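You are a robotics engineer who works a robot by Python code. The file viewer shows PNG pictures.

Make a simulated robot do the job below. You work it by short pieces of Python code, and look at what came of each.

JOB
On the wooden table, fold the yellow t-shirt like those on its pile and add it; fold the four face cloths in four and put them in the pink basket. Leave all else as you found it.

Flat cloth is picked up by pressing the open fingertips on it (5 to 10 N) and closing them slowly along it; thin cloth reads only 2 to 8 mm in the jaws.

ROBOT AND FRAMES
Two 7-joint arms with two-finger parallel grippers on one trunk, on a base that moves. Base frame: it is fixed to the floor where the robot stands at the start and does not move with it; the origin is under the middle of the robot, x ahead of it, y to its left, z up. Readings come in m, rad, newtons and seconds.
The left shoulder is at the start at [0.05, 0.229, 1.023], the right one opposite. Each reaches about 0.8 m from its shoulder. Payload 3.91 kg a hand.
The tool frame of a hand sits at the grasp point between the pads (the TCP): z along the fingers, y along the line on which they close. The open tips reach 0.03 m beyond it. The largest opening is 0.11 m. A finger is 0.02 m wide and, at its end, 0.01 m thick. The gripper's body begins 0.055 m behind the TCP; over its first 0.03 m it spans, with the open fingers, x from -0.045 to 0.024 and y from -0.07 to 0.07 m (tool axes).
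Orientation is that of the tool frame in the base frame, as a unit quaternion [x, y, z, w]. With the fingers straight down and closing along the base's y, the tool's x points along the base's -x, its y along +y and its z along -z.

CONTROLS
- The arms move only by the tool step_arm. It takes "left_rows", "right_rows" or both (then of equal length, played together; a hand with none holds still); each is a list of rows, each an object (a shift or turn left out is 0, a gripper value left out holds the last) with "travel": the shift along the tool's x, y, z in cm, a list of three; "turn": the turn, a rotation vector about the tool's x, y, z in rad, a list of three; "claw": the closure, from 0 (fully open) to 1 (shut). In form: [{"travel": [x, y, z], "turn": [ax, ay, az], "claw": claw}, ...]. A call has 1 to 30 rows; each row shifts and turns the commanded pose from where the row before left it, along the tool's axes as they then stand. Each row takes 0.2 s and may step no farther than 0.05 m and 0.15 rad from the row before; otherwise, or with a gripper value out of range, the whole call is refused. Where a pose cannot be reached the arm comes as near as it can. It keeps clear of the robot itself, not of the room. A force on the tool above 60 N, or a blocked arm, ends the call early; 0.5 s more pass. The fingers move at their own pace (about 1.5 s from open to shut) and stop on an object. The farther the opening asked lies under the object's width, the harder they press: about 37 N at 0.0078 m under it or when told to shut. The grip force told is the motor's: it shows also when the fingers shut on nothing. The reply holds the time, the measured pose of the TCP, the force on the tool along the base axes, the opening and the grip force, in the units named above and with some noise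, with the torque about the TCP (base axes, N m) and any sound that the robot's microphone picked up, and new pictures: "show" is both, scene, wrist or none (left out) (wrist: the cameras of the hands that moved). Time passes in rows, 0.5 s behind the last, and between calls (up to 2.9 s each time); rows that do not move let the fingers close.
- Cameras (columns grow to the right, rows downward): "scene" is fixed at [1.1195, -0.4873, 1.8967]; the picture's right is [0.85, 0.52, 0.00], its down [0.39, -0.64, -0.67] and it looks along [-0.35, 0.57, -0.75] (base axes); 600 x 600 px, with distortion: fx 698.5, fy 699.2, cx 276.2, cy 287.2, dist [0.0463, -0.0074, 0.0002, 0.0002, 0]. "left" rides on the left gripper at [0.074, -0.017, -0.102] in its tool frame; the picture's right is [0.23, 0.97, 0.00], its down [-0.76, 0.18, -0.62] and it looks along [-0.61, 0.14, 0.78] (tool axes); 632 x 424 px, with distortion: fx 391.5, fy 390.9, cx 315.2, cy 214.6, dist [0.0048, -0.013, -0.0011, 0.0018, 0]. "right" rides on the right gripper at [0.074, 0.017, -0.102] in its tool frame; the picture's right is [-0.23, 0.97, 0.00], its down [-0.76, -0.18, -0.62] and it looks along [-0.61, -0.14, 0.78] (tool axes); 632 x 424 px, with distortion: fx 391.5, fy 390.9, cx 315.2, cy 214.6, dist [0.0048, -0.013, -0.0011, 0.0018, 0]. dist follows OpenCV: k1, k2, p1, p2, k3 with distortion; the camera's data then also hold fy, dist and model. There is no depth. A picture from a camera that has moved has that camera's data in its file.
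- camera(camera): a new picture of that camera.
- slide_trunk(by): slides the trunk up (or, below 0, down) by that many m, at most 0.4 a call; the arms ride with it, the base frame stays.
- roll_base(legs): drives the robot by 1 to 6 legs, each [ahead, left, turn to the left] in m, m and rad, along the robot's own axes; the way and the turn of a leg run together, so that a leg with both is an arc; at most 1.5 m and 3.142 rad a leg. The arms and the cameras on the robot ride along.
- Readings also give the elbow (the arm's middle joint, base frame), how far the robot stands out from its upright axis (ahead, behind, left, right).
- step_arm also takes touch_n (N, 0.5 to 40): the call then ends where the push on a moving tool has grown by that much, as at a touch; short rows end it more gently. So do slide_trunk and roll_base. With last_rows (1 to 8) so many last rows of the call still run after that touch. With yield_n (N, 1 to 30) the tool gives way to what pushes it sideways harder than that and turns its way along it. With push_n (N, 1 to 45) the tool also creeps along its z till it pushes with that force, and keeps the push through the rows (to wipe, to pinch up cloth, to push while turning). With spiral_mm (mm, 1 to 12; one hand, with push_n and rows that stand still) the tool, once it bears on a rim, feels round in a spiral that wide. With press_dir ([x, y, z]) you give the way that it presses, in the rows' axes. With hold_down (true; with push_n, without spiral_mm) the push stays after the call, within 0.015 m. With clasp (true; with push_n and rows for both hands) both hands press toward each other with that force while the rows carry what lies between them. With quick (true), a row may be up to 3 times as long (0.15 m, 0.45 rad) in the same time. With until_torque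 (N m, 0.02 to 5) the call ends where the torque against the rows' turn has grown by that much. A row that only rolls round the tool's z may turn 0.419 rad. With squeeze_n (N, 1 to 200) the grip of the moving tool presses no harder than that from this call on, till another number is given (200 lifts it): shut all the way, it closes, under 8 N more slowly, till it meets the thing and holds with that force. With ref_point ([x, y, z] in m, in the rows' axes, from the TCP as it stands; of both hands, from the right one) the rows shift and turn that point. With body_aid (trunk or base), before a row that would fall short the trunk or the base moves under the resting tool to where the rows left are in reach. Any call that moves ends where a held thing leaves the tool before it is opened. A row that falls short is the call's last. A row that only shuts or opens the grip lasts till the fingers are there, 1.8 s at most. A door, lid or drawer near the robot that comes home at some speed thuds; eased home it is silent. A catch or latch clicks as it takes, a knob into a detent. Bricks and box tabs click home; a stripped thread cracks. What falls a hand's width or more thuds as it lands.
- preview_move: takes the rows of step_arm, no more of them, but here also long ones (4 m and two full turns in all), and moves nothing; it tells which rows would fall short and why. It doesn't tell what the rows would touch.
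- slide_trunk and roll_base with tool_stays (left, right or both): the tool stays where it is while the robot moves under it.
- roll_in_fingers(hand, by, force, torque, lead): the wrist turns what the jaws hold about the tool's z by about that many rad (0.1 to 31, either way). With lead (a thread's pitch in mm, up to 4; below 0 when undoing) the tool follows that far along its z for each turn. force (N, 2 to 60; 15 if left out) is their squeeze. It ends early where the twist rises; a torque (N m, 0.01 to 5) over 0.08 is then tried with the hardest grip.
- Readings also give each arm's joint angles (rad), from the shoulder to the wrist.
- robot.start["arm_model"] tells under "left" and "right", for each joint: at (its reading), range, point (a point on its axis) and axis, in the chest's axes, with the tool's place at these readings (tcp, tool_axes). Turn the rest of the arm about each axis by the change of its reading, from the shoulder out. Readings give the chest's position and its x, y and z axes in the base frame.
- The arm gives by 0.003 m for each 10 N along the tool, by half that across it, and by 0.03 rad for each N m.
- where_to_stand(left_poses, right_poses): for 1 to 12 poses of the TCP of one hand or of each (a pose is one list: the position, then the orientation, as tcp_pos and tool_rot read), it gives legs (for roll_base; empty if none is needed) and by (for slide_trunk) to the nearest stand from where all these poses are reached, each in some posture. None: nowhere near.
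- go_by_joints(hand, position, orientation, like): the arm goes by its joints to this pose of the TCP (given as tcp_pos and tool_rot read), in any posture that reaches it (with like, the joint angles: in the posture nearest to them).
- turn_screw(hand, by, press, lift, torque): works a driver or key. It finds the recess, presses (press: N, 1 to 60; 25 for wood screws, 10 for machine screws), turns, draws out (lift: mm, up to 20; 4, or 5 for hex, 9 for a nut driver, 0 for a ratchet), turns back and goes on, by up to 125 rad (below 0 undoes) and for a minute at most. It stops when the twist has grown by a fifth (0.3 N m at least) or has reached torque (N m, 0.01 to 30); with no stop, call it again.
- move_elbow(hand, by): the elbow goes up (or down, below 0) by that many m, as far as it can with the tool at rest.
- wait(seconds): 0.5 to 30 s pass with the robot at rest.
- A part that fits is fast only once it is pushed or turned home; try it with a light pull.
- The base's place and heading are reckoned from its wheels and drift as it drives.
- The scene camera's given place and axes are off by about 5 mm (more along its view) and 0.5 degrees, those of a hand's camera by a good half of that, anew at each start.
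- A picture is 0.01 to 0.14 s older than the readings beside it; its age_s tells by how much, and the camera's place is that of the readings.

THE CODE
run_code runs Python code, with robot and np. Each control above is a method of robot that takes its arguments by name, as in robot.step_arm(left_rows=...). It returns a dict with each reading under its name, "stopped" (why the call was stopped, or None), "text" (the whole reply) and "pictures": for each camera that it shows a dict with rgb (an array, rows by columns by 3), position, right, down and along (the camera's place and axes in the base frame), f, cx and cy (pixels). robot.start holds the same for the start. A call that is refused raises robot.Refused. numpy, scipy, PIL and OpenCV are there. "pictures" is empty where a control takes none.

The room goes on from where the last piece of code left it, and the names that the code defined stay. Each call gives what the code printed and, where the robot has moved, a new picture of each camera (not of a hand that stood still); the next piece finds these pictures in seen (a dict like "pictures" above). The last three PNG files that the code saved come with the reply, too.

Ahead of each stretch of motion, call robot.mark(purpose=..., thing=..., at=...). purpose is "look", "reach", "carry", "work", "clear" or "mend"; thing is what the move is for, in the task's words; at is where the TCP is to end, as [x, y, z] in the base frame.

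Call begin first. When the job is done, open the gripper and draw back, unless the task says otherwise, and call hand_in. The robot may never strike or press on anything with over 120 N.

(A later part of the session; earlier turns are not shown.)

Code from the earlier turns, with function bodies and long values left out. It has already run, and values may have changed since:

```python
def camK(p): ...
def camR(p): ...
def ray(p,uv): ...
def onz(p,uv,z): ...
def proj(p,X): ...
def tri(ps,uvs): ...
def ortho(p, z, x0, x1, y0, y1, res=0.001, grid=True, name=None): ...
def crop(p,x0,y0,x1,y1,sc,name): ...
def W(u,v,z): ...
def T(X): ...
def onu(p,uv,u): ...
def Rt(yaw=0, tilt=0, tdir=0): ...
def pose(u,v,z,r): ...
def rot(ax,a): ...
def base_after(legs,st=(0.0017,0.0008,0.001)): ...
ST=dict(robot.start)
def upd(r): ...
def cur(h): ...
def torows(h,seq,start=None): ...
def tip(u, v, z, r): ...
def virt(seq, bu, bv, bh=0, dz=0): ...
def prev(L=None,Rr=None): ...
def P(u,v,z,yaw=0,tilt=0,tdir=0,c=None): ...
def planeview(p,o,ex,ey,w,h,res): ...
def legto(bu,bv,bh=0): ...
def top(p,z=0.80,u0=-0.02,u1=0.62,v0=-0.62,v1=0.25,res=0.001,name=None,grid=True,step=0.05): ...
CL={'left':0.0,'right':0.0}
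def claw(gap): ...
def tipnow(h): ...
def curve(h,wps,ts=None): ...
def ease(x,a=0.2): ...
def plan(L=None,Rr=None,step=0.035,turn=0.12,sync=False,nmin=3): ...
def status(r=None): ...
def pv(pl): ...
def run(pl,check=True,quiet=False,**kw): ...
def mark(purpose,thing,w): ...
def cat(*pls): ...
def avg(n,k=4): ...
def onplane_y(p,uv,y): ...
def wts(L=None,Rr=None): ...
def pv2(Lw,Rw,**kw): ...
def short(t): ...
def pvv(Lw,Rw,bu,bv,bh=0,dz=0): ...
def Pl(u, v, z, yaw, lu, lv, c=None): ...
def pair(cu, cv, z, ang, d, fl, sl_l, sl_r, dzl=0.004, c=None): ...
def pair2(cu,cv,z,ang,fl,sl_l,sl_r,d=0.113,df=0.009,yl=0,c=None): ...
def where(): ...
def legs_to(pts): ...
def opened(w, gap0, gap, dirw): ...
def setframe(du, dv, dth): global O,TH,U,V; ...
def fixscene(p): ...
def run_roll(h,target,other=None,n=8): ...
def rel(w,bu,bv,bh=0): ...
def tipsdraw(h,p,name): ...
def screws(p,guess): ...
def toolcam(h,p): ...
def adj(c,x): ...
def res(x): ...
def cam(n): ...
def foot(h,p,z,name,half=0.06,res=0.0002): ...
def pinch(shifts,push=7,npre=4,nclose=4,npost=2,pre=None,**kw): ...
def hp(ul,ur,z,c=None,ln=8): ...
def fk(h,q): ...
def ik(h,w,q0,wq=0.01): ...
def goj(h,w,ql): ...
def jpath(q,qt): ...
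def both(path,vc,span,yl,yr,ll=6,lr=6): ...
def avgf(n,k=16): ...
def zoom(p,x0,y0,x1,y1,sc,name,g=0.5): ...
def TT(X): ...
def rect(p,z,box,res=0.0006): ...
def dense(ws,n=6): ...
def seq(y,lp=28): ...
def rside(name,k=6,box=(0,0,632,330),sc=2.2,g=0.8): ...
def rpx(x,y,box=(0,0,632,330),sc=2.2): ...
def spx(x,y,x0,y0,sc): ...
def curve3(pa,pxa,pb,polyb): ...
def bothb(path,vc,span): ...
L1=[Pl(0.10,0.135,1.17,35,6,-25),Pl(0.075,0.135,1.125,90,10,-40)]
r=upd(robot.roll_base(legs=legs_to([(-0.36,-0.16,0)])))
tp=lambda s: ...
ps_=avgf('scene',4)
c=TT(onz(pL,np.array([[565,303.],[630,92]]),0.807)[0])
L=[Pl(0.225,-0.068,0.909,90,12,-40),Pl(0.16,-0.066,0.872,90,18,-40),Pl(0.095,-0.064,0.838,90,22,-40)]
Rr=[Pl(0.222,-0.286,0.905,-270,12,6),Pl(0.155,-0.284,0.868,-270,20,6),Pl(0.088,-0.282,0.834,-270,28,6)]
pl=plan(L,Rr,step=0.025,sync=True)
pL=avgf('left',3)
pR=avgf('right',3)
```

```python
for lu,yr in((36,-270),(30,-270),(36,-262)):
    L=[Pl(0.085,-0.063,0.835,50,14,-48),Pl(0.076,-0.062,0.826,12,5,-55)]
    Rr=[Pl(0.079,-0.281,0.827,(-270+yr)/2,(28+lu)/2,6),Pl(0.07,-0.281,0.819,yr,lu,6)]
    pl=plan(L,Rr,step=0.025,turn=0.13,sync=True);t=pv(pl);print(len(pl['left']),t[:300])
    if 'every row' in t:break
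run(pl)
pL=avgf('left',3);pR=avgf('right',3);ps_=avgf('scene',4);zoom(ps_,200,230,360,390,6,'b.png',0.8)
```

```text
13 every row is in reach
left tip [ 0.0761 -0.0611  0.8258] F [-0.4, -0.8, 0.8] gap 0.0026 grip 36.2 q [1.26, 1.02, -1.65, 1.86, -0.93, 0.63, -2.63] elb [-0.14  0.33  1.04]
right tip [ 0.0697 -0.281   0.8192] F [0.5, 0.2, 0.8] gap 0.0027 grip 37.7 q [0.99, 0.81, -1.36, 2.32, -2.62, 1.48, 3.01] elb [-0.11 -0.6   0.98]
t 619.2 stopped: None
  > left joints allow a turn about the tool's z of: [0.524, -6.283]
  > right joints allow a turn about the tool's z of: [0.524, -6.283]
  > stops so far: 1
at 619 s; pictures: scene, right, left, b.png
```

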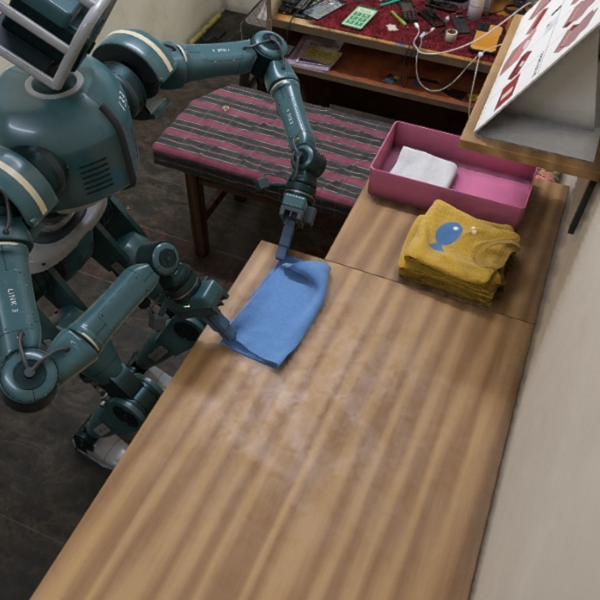

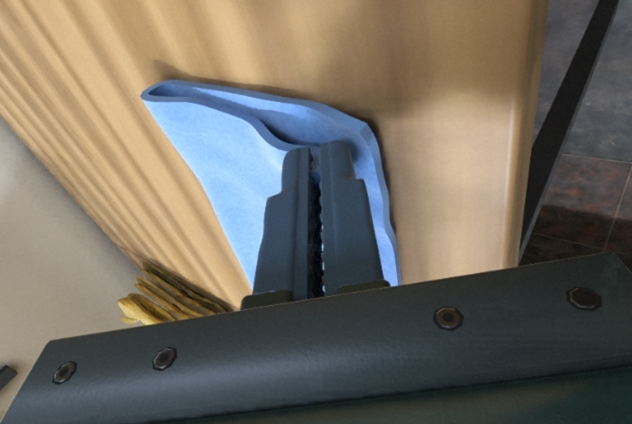

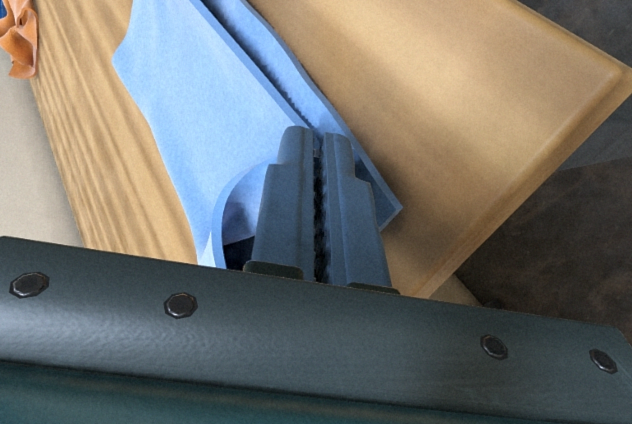

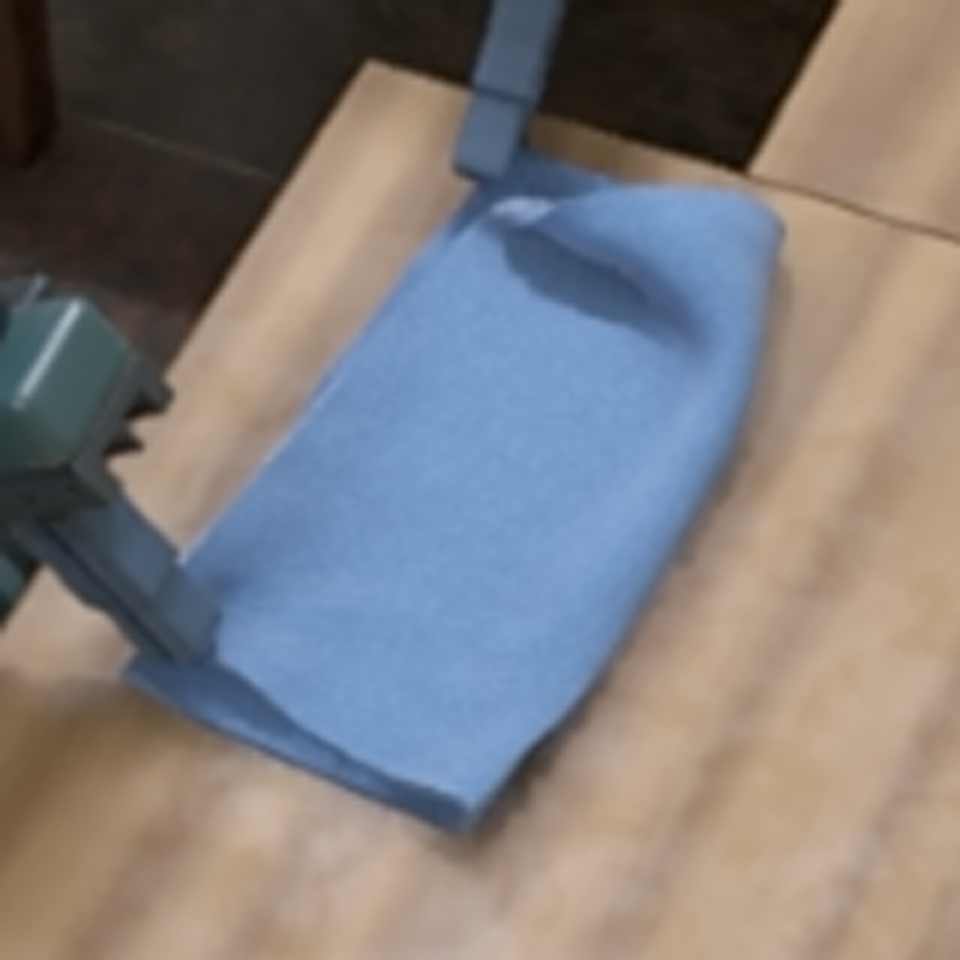

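```python
L=[Pl(0.082,-0.058,0.825,48,38,-36)]
pl=plan(L,None,step=0.025,turn=0.13);t=pv(pl);print(len(pl['left']),t[:300]);run(pl)
ps_=avgf('scene',4);zoom(ps_,200,230,360,390,6,'b.png',0.8)
```

```text
7 every row is in reach
left tip [ 0.0814 -0.0597  0.8255] F [-0.5, -3.2, 0.6] gap 0.0026 grip 37.4 q [1.08, 1.06, -1.57, 2.26, -2.67, 0.64, -0.7] elb [-0.16  0.33  1.02]
right tip [ 0.0698 -0.2801  0.8193] F [0.4, 2.9, 0.5] gap 0.0027 grip 37.2 q [0.99, 0.81, -1.36, 2.32, -2.62, 1.48, 3.01] elb [-0.11 -0.6   0.98]
t 620.9 stopped: None
  > left joints allow a turn about the tool's z of: [2.618, -5.061]
  > stops so far: 1
at 621 s; pictures: scene, left, b.png
```

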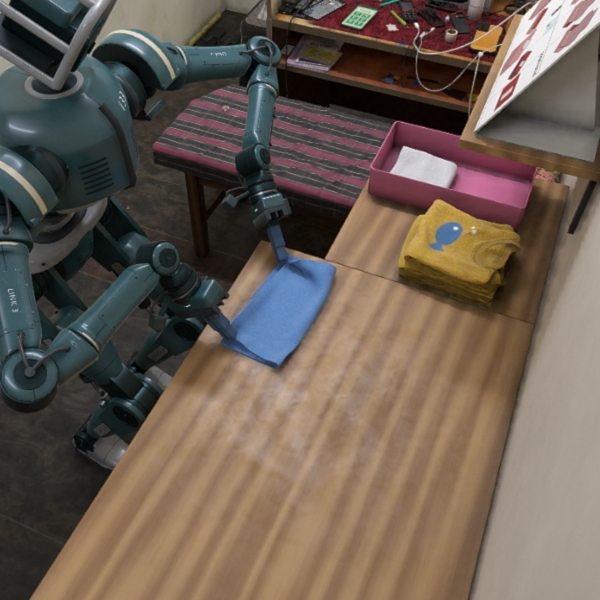

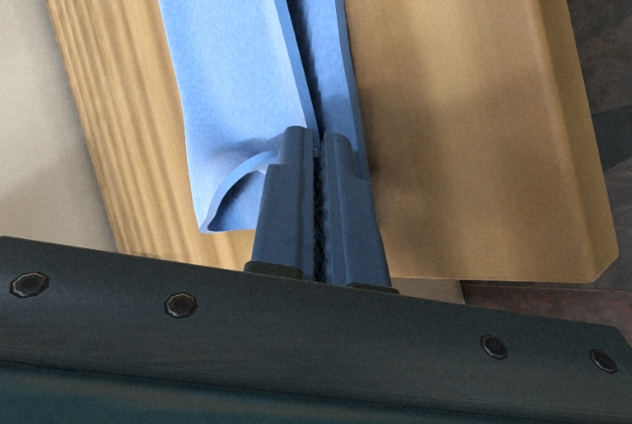

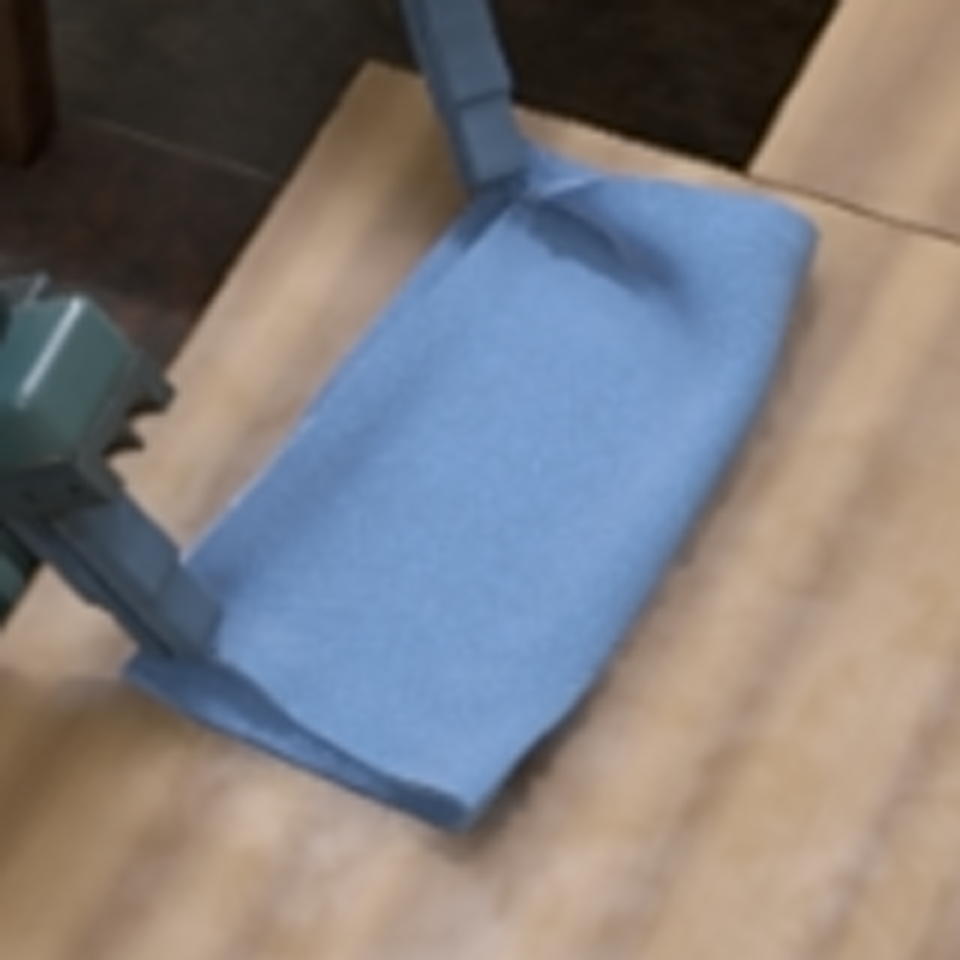

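```python
def back(h,d,up=0,c=None):
    p,r=cur(h);return (p-r.apply([0,0,d])+np.array([0,0,up]),r,c)
mark('clear','blue face cloth',back('left',0.04))
upd(robot.step_arm(left_rows=[{'claw':claw(0.016)}],right_rows=[{'claw':claw(0.016)}]));CL['left']=CL['right']=claw(0.016)
L=[back('left',0.04,0.002),Pl(0.07,-0.07,0.895,25,22,-18),Pl(0.12,-0.16,0.89,3,6,0,claw(0.048))]
Rr=[back('right',0.04,0.002),Pl(0.06,-0.32,0.895,-268,20,20),Pl(0.10,-0.335,0.92,-268,2,42,claw(0.09))]
pl=plan(L,Rr,step=0.03,turn=0.13,sync=True);t=pv(pl);print(len(pl['left']),t[:300])
mark('reach','blue face cloth',L[-1]);run(pl)
pL=avgf('left',4);top(pL,z=0.813,u0=0.03,u1=0.25,v0=-0.33,v1=0.0,res=0.0003,name='a.png',step=0.02);ps_=avgf('scene',4);zoom(ps_,200,230,360,390,6,'b.png',0.8)
```

```text
13 every row is in reach
left tip [ 0.1203 -0.1599  0.8897] F [-0.3, -0.4, 0.1] gap 0.0462 grip 0.1 q [1.66, 0.22, -1.65, 1.53, -1.58, 1.49, -1.79] elb [-0.    0.12  1.12]
right tip [ 0.0997 -0.3346  0.92  ] F [-0.2, -0.1, 1.1] gap 0.0899 grip 0.1 q [1.01, 1.03, -0.89, 1.8, -1.25, 1.33, 2.18] elb [-0.15 -0.64  1.02]
t 624.6 stopped: None
  > left joints allow a turn about the tool's z of: [1.222, -4.712]
  > right joints allow a turn about the tool's z of: [0.873, -5.236]
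  > stops so far: 1
at 625 s; pictures: scene, right, left, a.png, b.png
```

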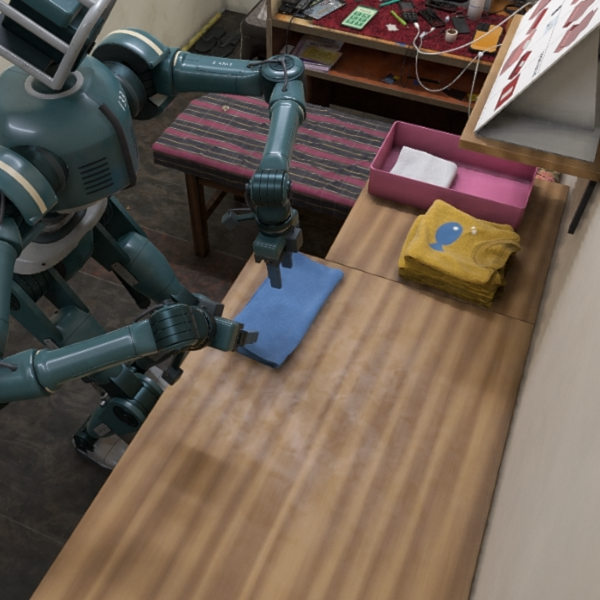

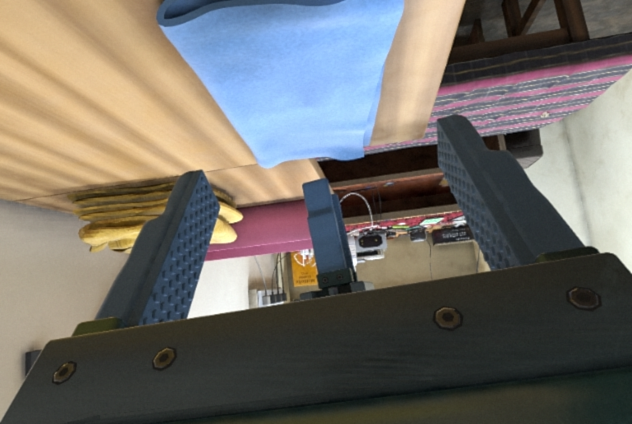

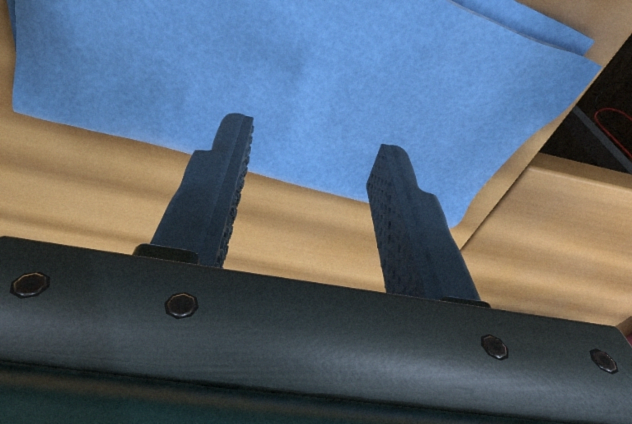

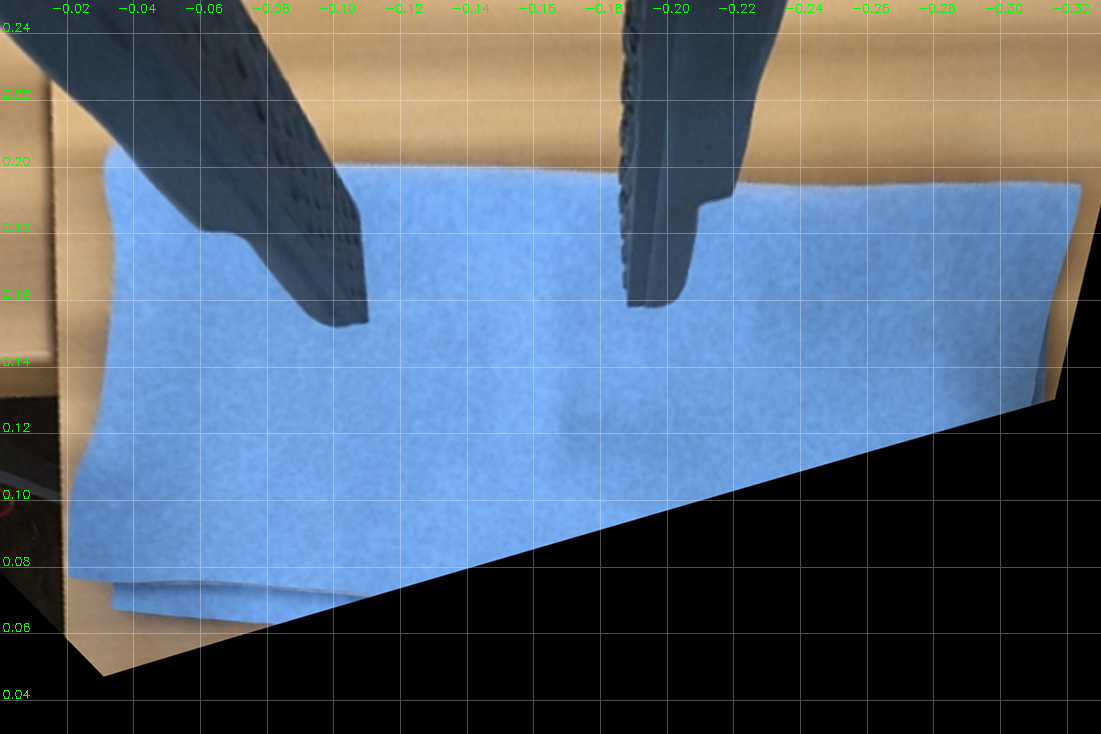

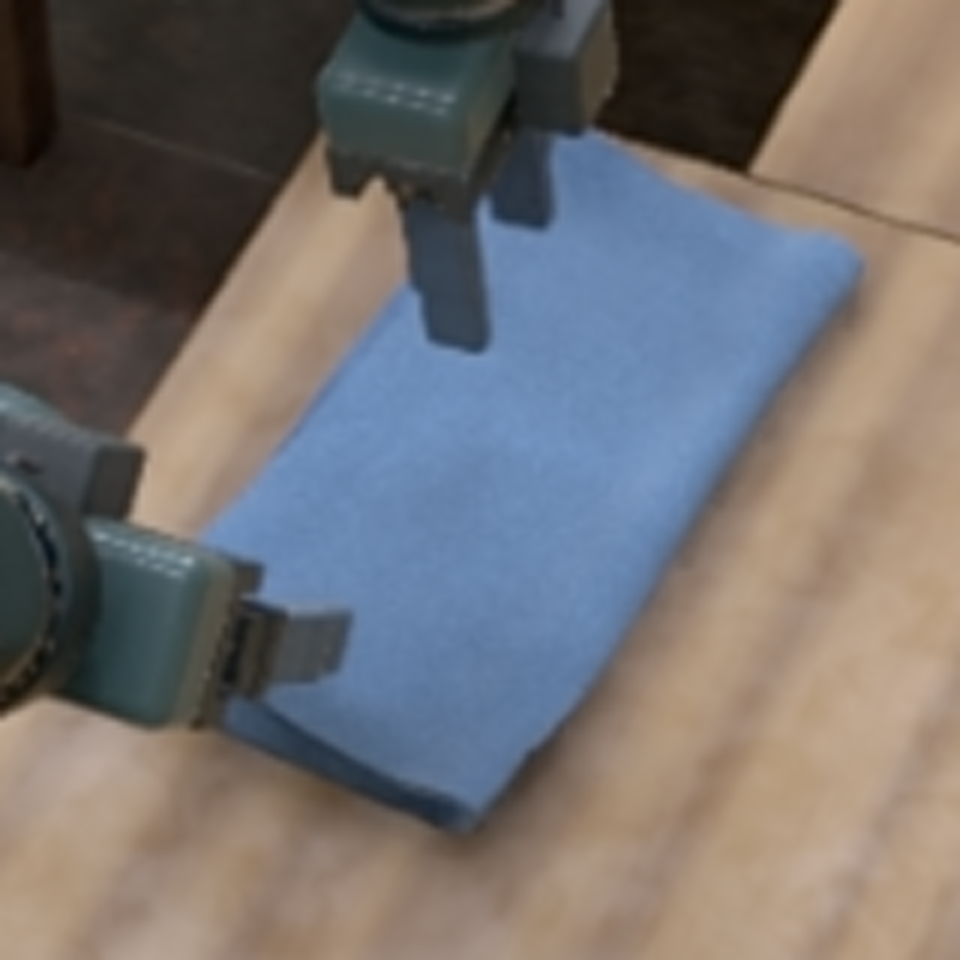

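```python
w=P(0.119,-0.167,0.819,-2.5,0,0,claw(0.048))
mark('reach','blue face cloth',w);run(plan([w],step=0.025),quiet=True)
r=pinch({'left':(0,0)},push=8,npre=4,nclose=7,npost=3,squeeze_n=25)
```

```text
left tip [ 0.1201 -0.1678  0.811 ] F [-0.3, -0.5, 7.9] gap 0.011 grip 21.1 q [1.52, 0.17, -1.71, 1.4, -1.6, 1.41, -1.95] elb [0.   0.11 1.08]
right tip [ 0.0993 -0.3345  0.9202] F [0.1, -0.1, 1.0] gap 0.0899 grip 0.1 q [1.01, 1.03, -0.89, 1.8, -1.25, 1.33, 2.18] elb [-0.15 -0.64  1.02]
t 629.4 stopped: None
  > left joints allow a turn about the tool's z of: [1.047, -4.887]
  > stops so far: 1
at 629 s; pictures: scene, left
```

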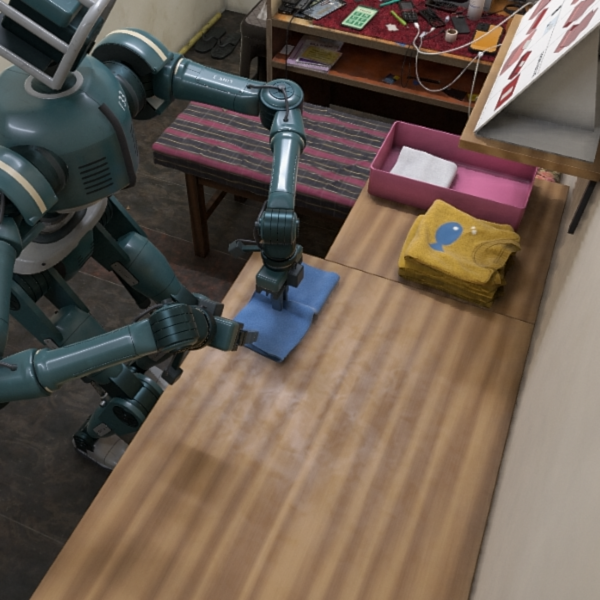

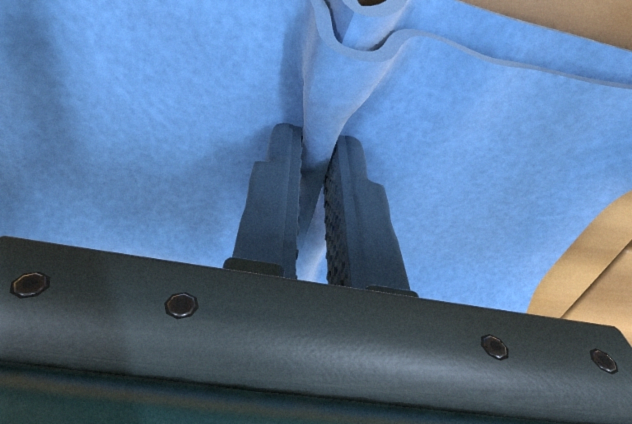

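```python
SB=(-0.335,0.028,-4)
wl=rel(P(0.085,0.105,0.985,90,10),*SB);wr=rel(Pl(0.115,-0.11,0.91,-268,2,42,claw(0.1)),*SB)
print(T(wl[0]),T(wr[0]))
L=[P(0.119,-0.165,0.90,0,2),P(0.105,-0.13,0.97,35,6),wl]
pl=plan(L,[wr],step=0.03,turn=0.13);print(len(pl['left']),pv(pl)[:200])
mark('work','blue face cloth',P(0.085,0.105,0.985,90,10));run(pl)
r=upd(robot.roll_base(legs=legs_to([SB])));status(r);print(where())
```

```text
[ 0.05248961 -0.05201058  1.08934423] [ 0.10395958 -0.28391988  1.00707766]
20 every row is in reach
left tip [ 0.0589 -0.0518  1.0571] F [0.0, -0.1, -0.3] gap 0.0077 grip 27.3 q [2.01, 0.58, -1.51, 1.86, -1.29, 1.72, -0.2] elb [-0.06  0.23  1.21]
right tip [ 0.1037 -0.2641  0.9834] F [0.0, -0.2, 0.8] gap 0.099 grip 0.1 q [1.21, 0.82, -0.91, 1.77, -1.26, 1.43, 2.36] elb [-0.09 -0.6   1.03]
t 633.7 stopped: None
  > left joints allow a turn about the tool's z of: [2.793, -3.316]
  > right joints allow a turn about the tool's z of: [0.698, -5.411]
  > stops so far: 1
left tip [0.0865 0.1037 1.0565] F [-0.1, -0.4, 0.0] gap 0.0077 grip 27.2 q [2.01, 0.58, -1.51, 1.87, -1.29, 1.72, -0.19] elb [-0.02  0.39  1.21]
right tip [ 0.1167 -0.1112  0.9835] F [0.2, -0.1, 1.1] gap 0.099 grip 0.1 q [1.21, 0.82, -0.92, 1.77, -1.27, 1.43, 2.36] elb [-0.1  -0.43  1.03]
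t 636.1 stopped: None
  > stops so far: 1
(array([-0.336,  0.022]), -4.0)
at 636 s; pictures: scene, right, left
```

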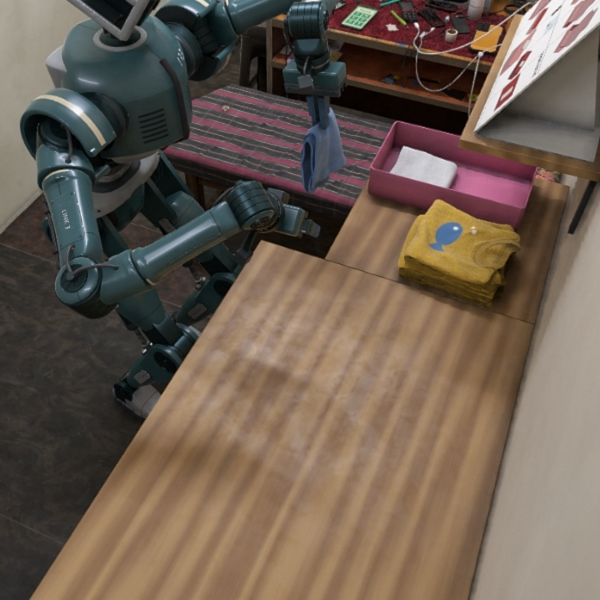

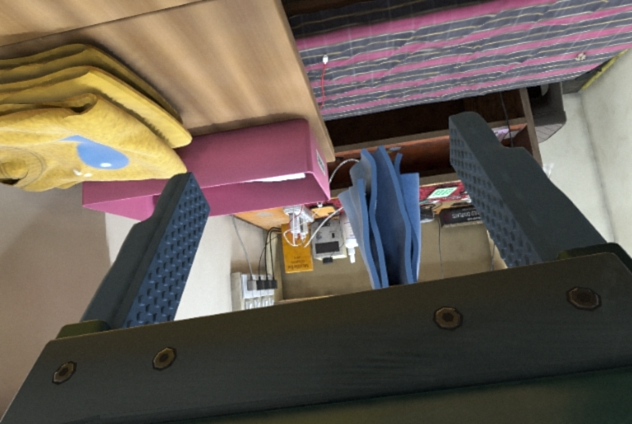

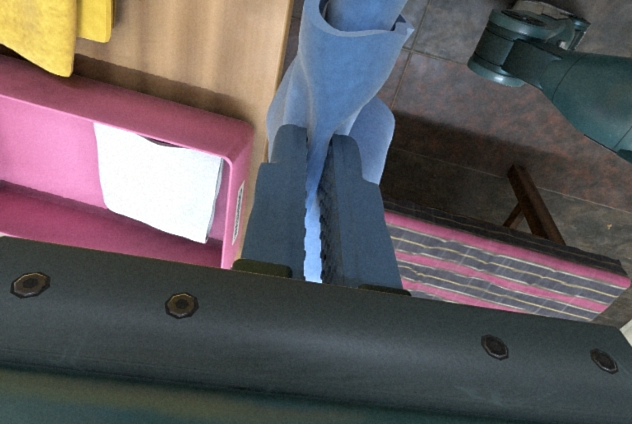

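```python
B=dict(box=(150,60,500,320),sc=4)
pr_=rside('a.png',k=4,g=0.8,**B);ps_=avgf('scene',6);zoom(ps_,280,120,400,260,7,'b.png',0.8)
```

```text
at 637 s; pictures: a.png, b.png
```

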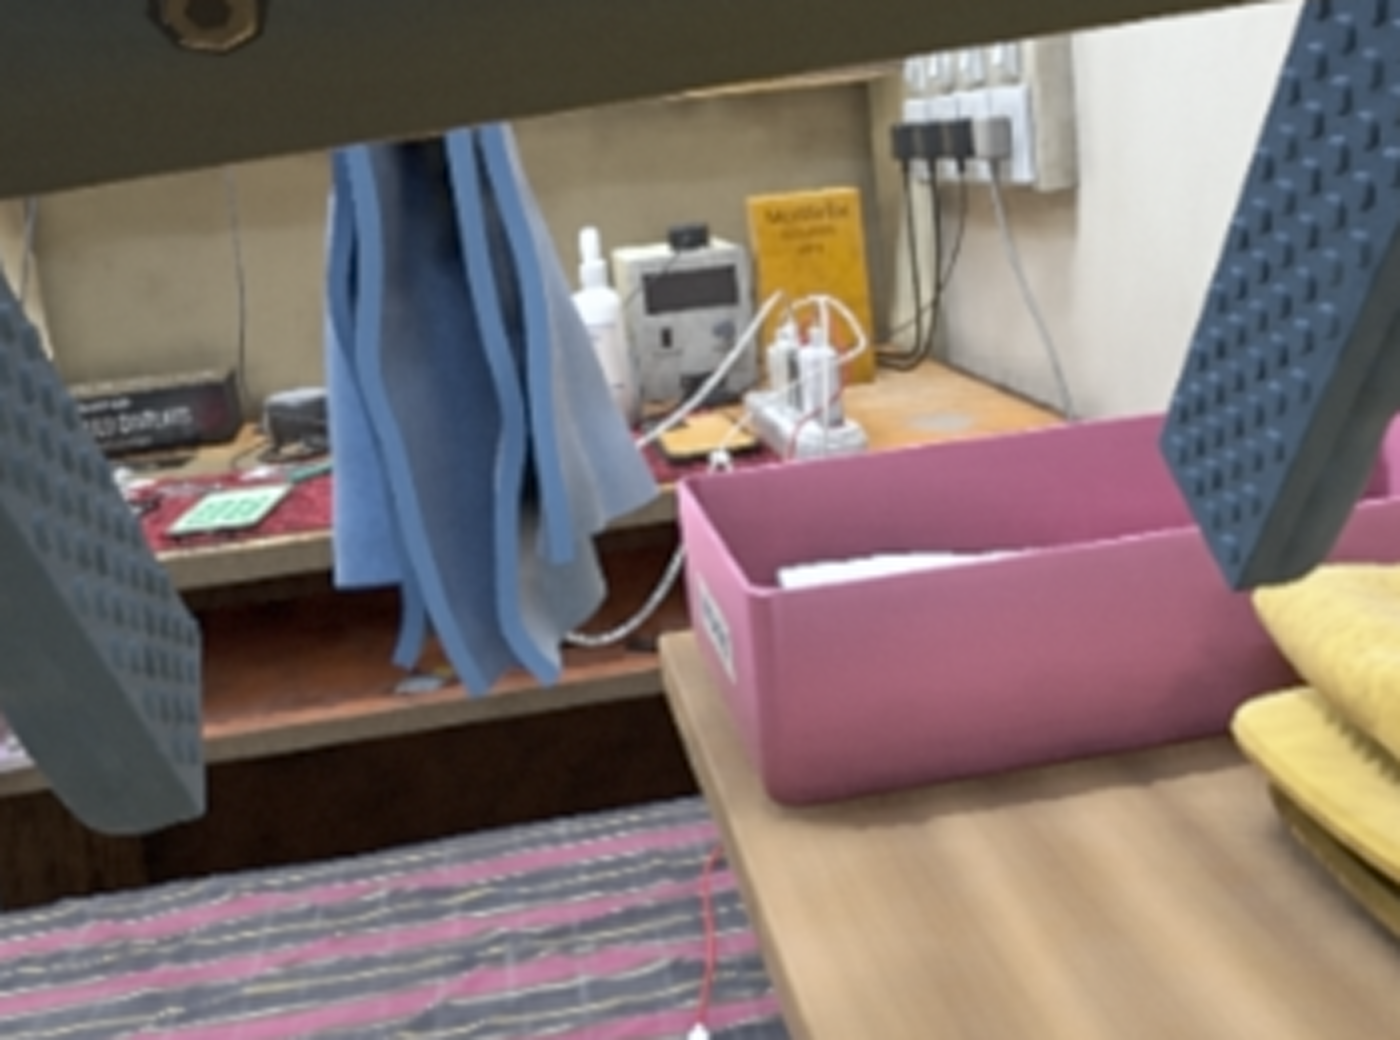

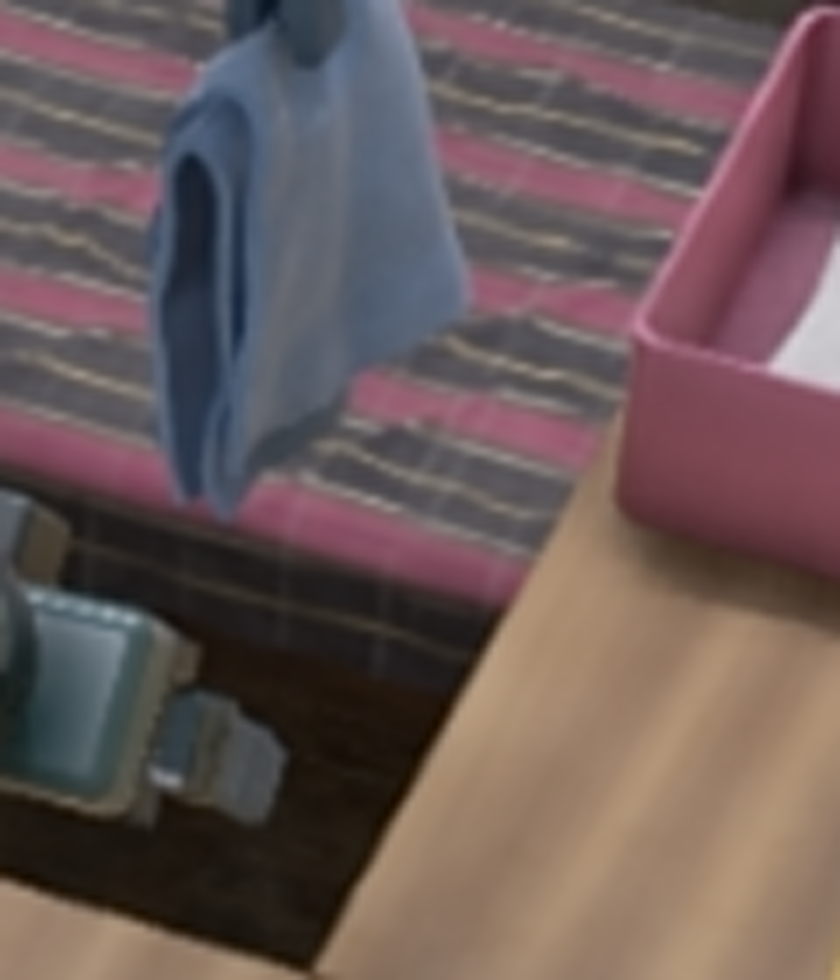

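```python
def rel2(w,bu,bv,bh):
    v=rel(w,bu,bv,bh);p=v[0].copy();p[2]=w[0][2];return (p,v[1],w[2])
L=[P(0.095,0.105,0.93,90,6),P(0.125,0.105,0.865,90,2),P(0.18,0.105,0.843,90,0),P(0.232,0.105,0.832,90,-3)]
wr=[Pl(0.125,-0.10,0.905,-268,2,42,claw(0.108))]
pl=plan(L,wr,step=0.025);print(len(pl['left']),pv(pl)[:200])
mark('work','blue face cloth',L[-1]);run(pl)
B=dict(box=(170,40,450,240),sc=5)
pr_=rside('a.png',k=4,g=0.8,**B);ps_=avgf('scene',6);zoom(ps_,310,170,420,270,8,'b.png',0.8)
```

```text
18 every row is in reach
left tip [0.2319 0.1049 0.8326] F [-0.2, -0.3, 0.1] gap 0.0077 grip 27.6 q [1.56, 0.34, -1.7, 1.13, -1.48, 1.47, -0.72] elb [0.03 0.32 1.09]
right tip [ 0.1257 -0.0996  0.9048] F [0.0, -0.2, 1.0] gap 0.108 grip 0.1 q [1.07, 0.8, -0.98, 1.75, -1.37, 1.3, 2.27] elb [-0.11 -0.43  1.  ]
t 641.3 stopped: None
  > left joints allow a turn about the tool's z of: [2.269, -3.665]
  > right joints allow a turn about the tool's z of: [0.698, -5.236]
  > stops so far: 1
at 642 s; pictures: scene, right, left, a.png, b.png
```

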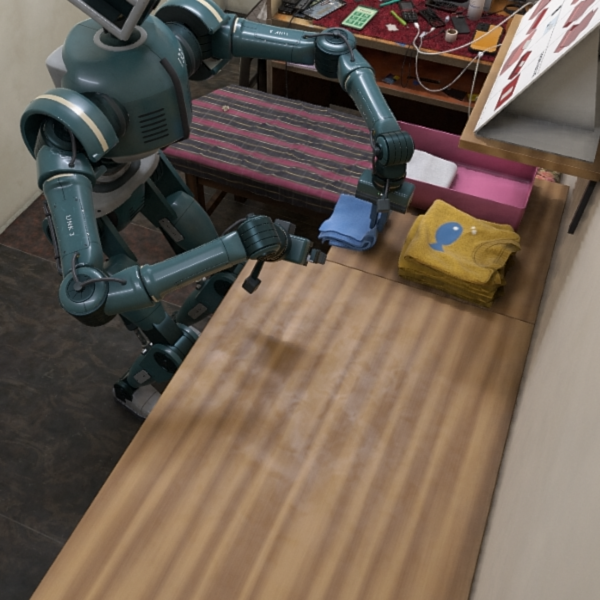

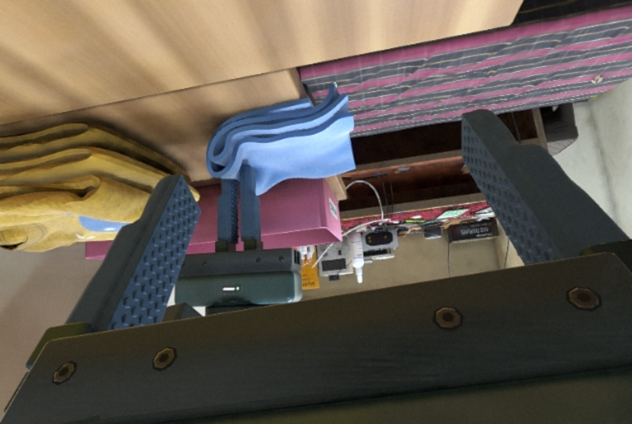

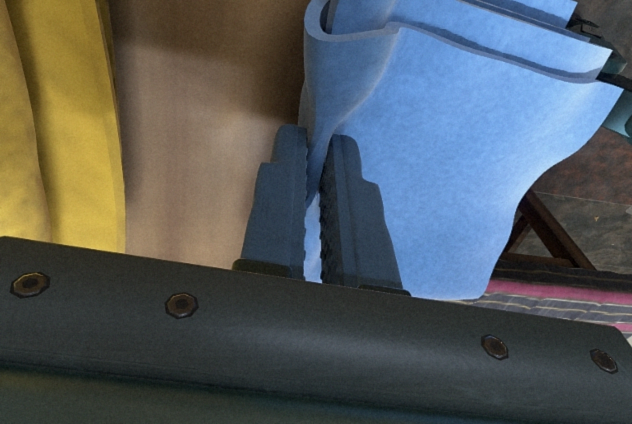

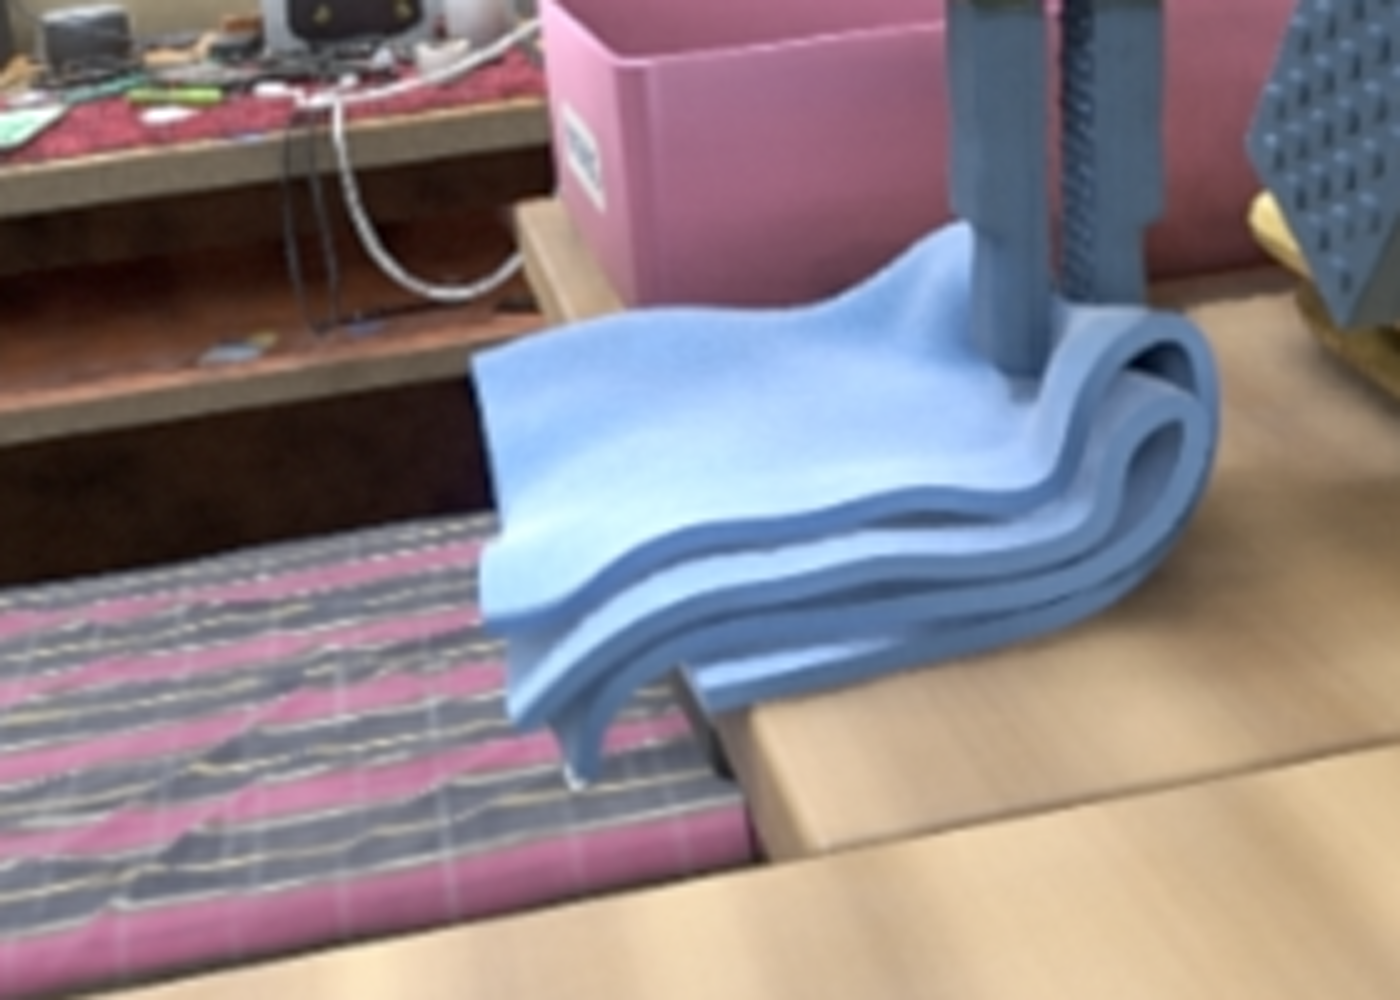

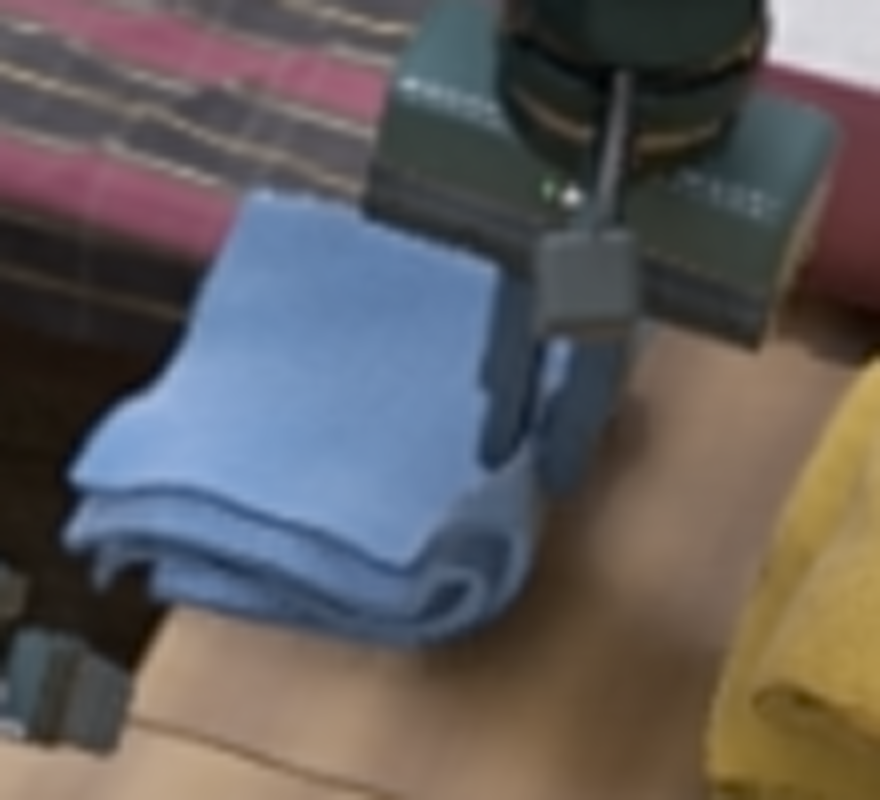

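```python
w=P(0.224,0.105,0.829,90,-3)
run({'left':[P(0.228,0.105,0.831,90,-3),w,(w[0],w[1],claw(0.024))]},quiet=True)
L=[P(0.224,0.106,0.868,90,0,0,claw(0.026)),P(0.16,0.112,0.895,90,24),P(0.10,0.118,0.87,90,46),P(0.088,0.118,0.835,90,52,0,claw(0.07))]
pl=plan(L,step=0.03);print(len(pl['left']),pv(pl)[:300])
mark('reach','blue face cloth',L[-1]);run(pl)
pr_=rside('a.png',k=4,g=0.8,**B);ps_=avgf('scene',6);zoom(ps_,310,170,420,270,8,'b.png',0.8);pL=avgf('left',4);zoom(pL,180,0,460,260,4,'c.png',0.7)
```

```text
12 every row is in reach
left tip [0.0871 0.1176 0.8354] F [-0.5, 0.3, 0.6] gap 0.0698 grip 0.1 q [1.54, 0.55, -2.09, 2.39, -2.8, 1.67, 0.52] elb [0.01 0.38 1.08]
right tip [ 0.1257 -0.0996  0.9048] F [0.0, -0.1, 1.0] gap 0.108 grip 0.2 q [1.07, 0.8, -0.98, 1.75, -1.37, 1.3, 2.27] elb [-0.11 -0.43  1.  ]
t 645.6 stopped: None
  > left joints allow a turn about the tool's z of: [4.014, -2.618]
  > stops so far: 1
at 646 s; pictures: scene, left, a.png, b.png, c.png
```

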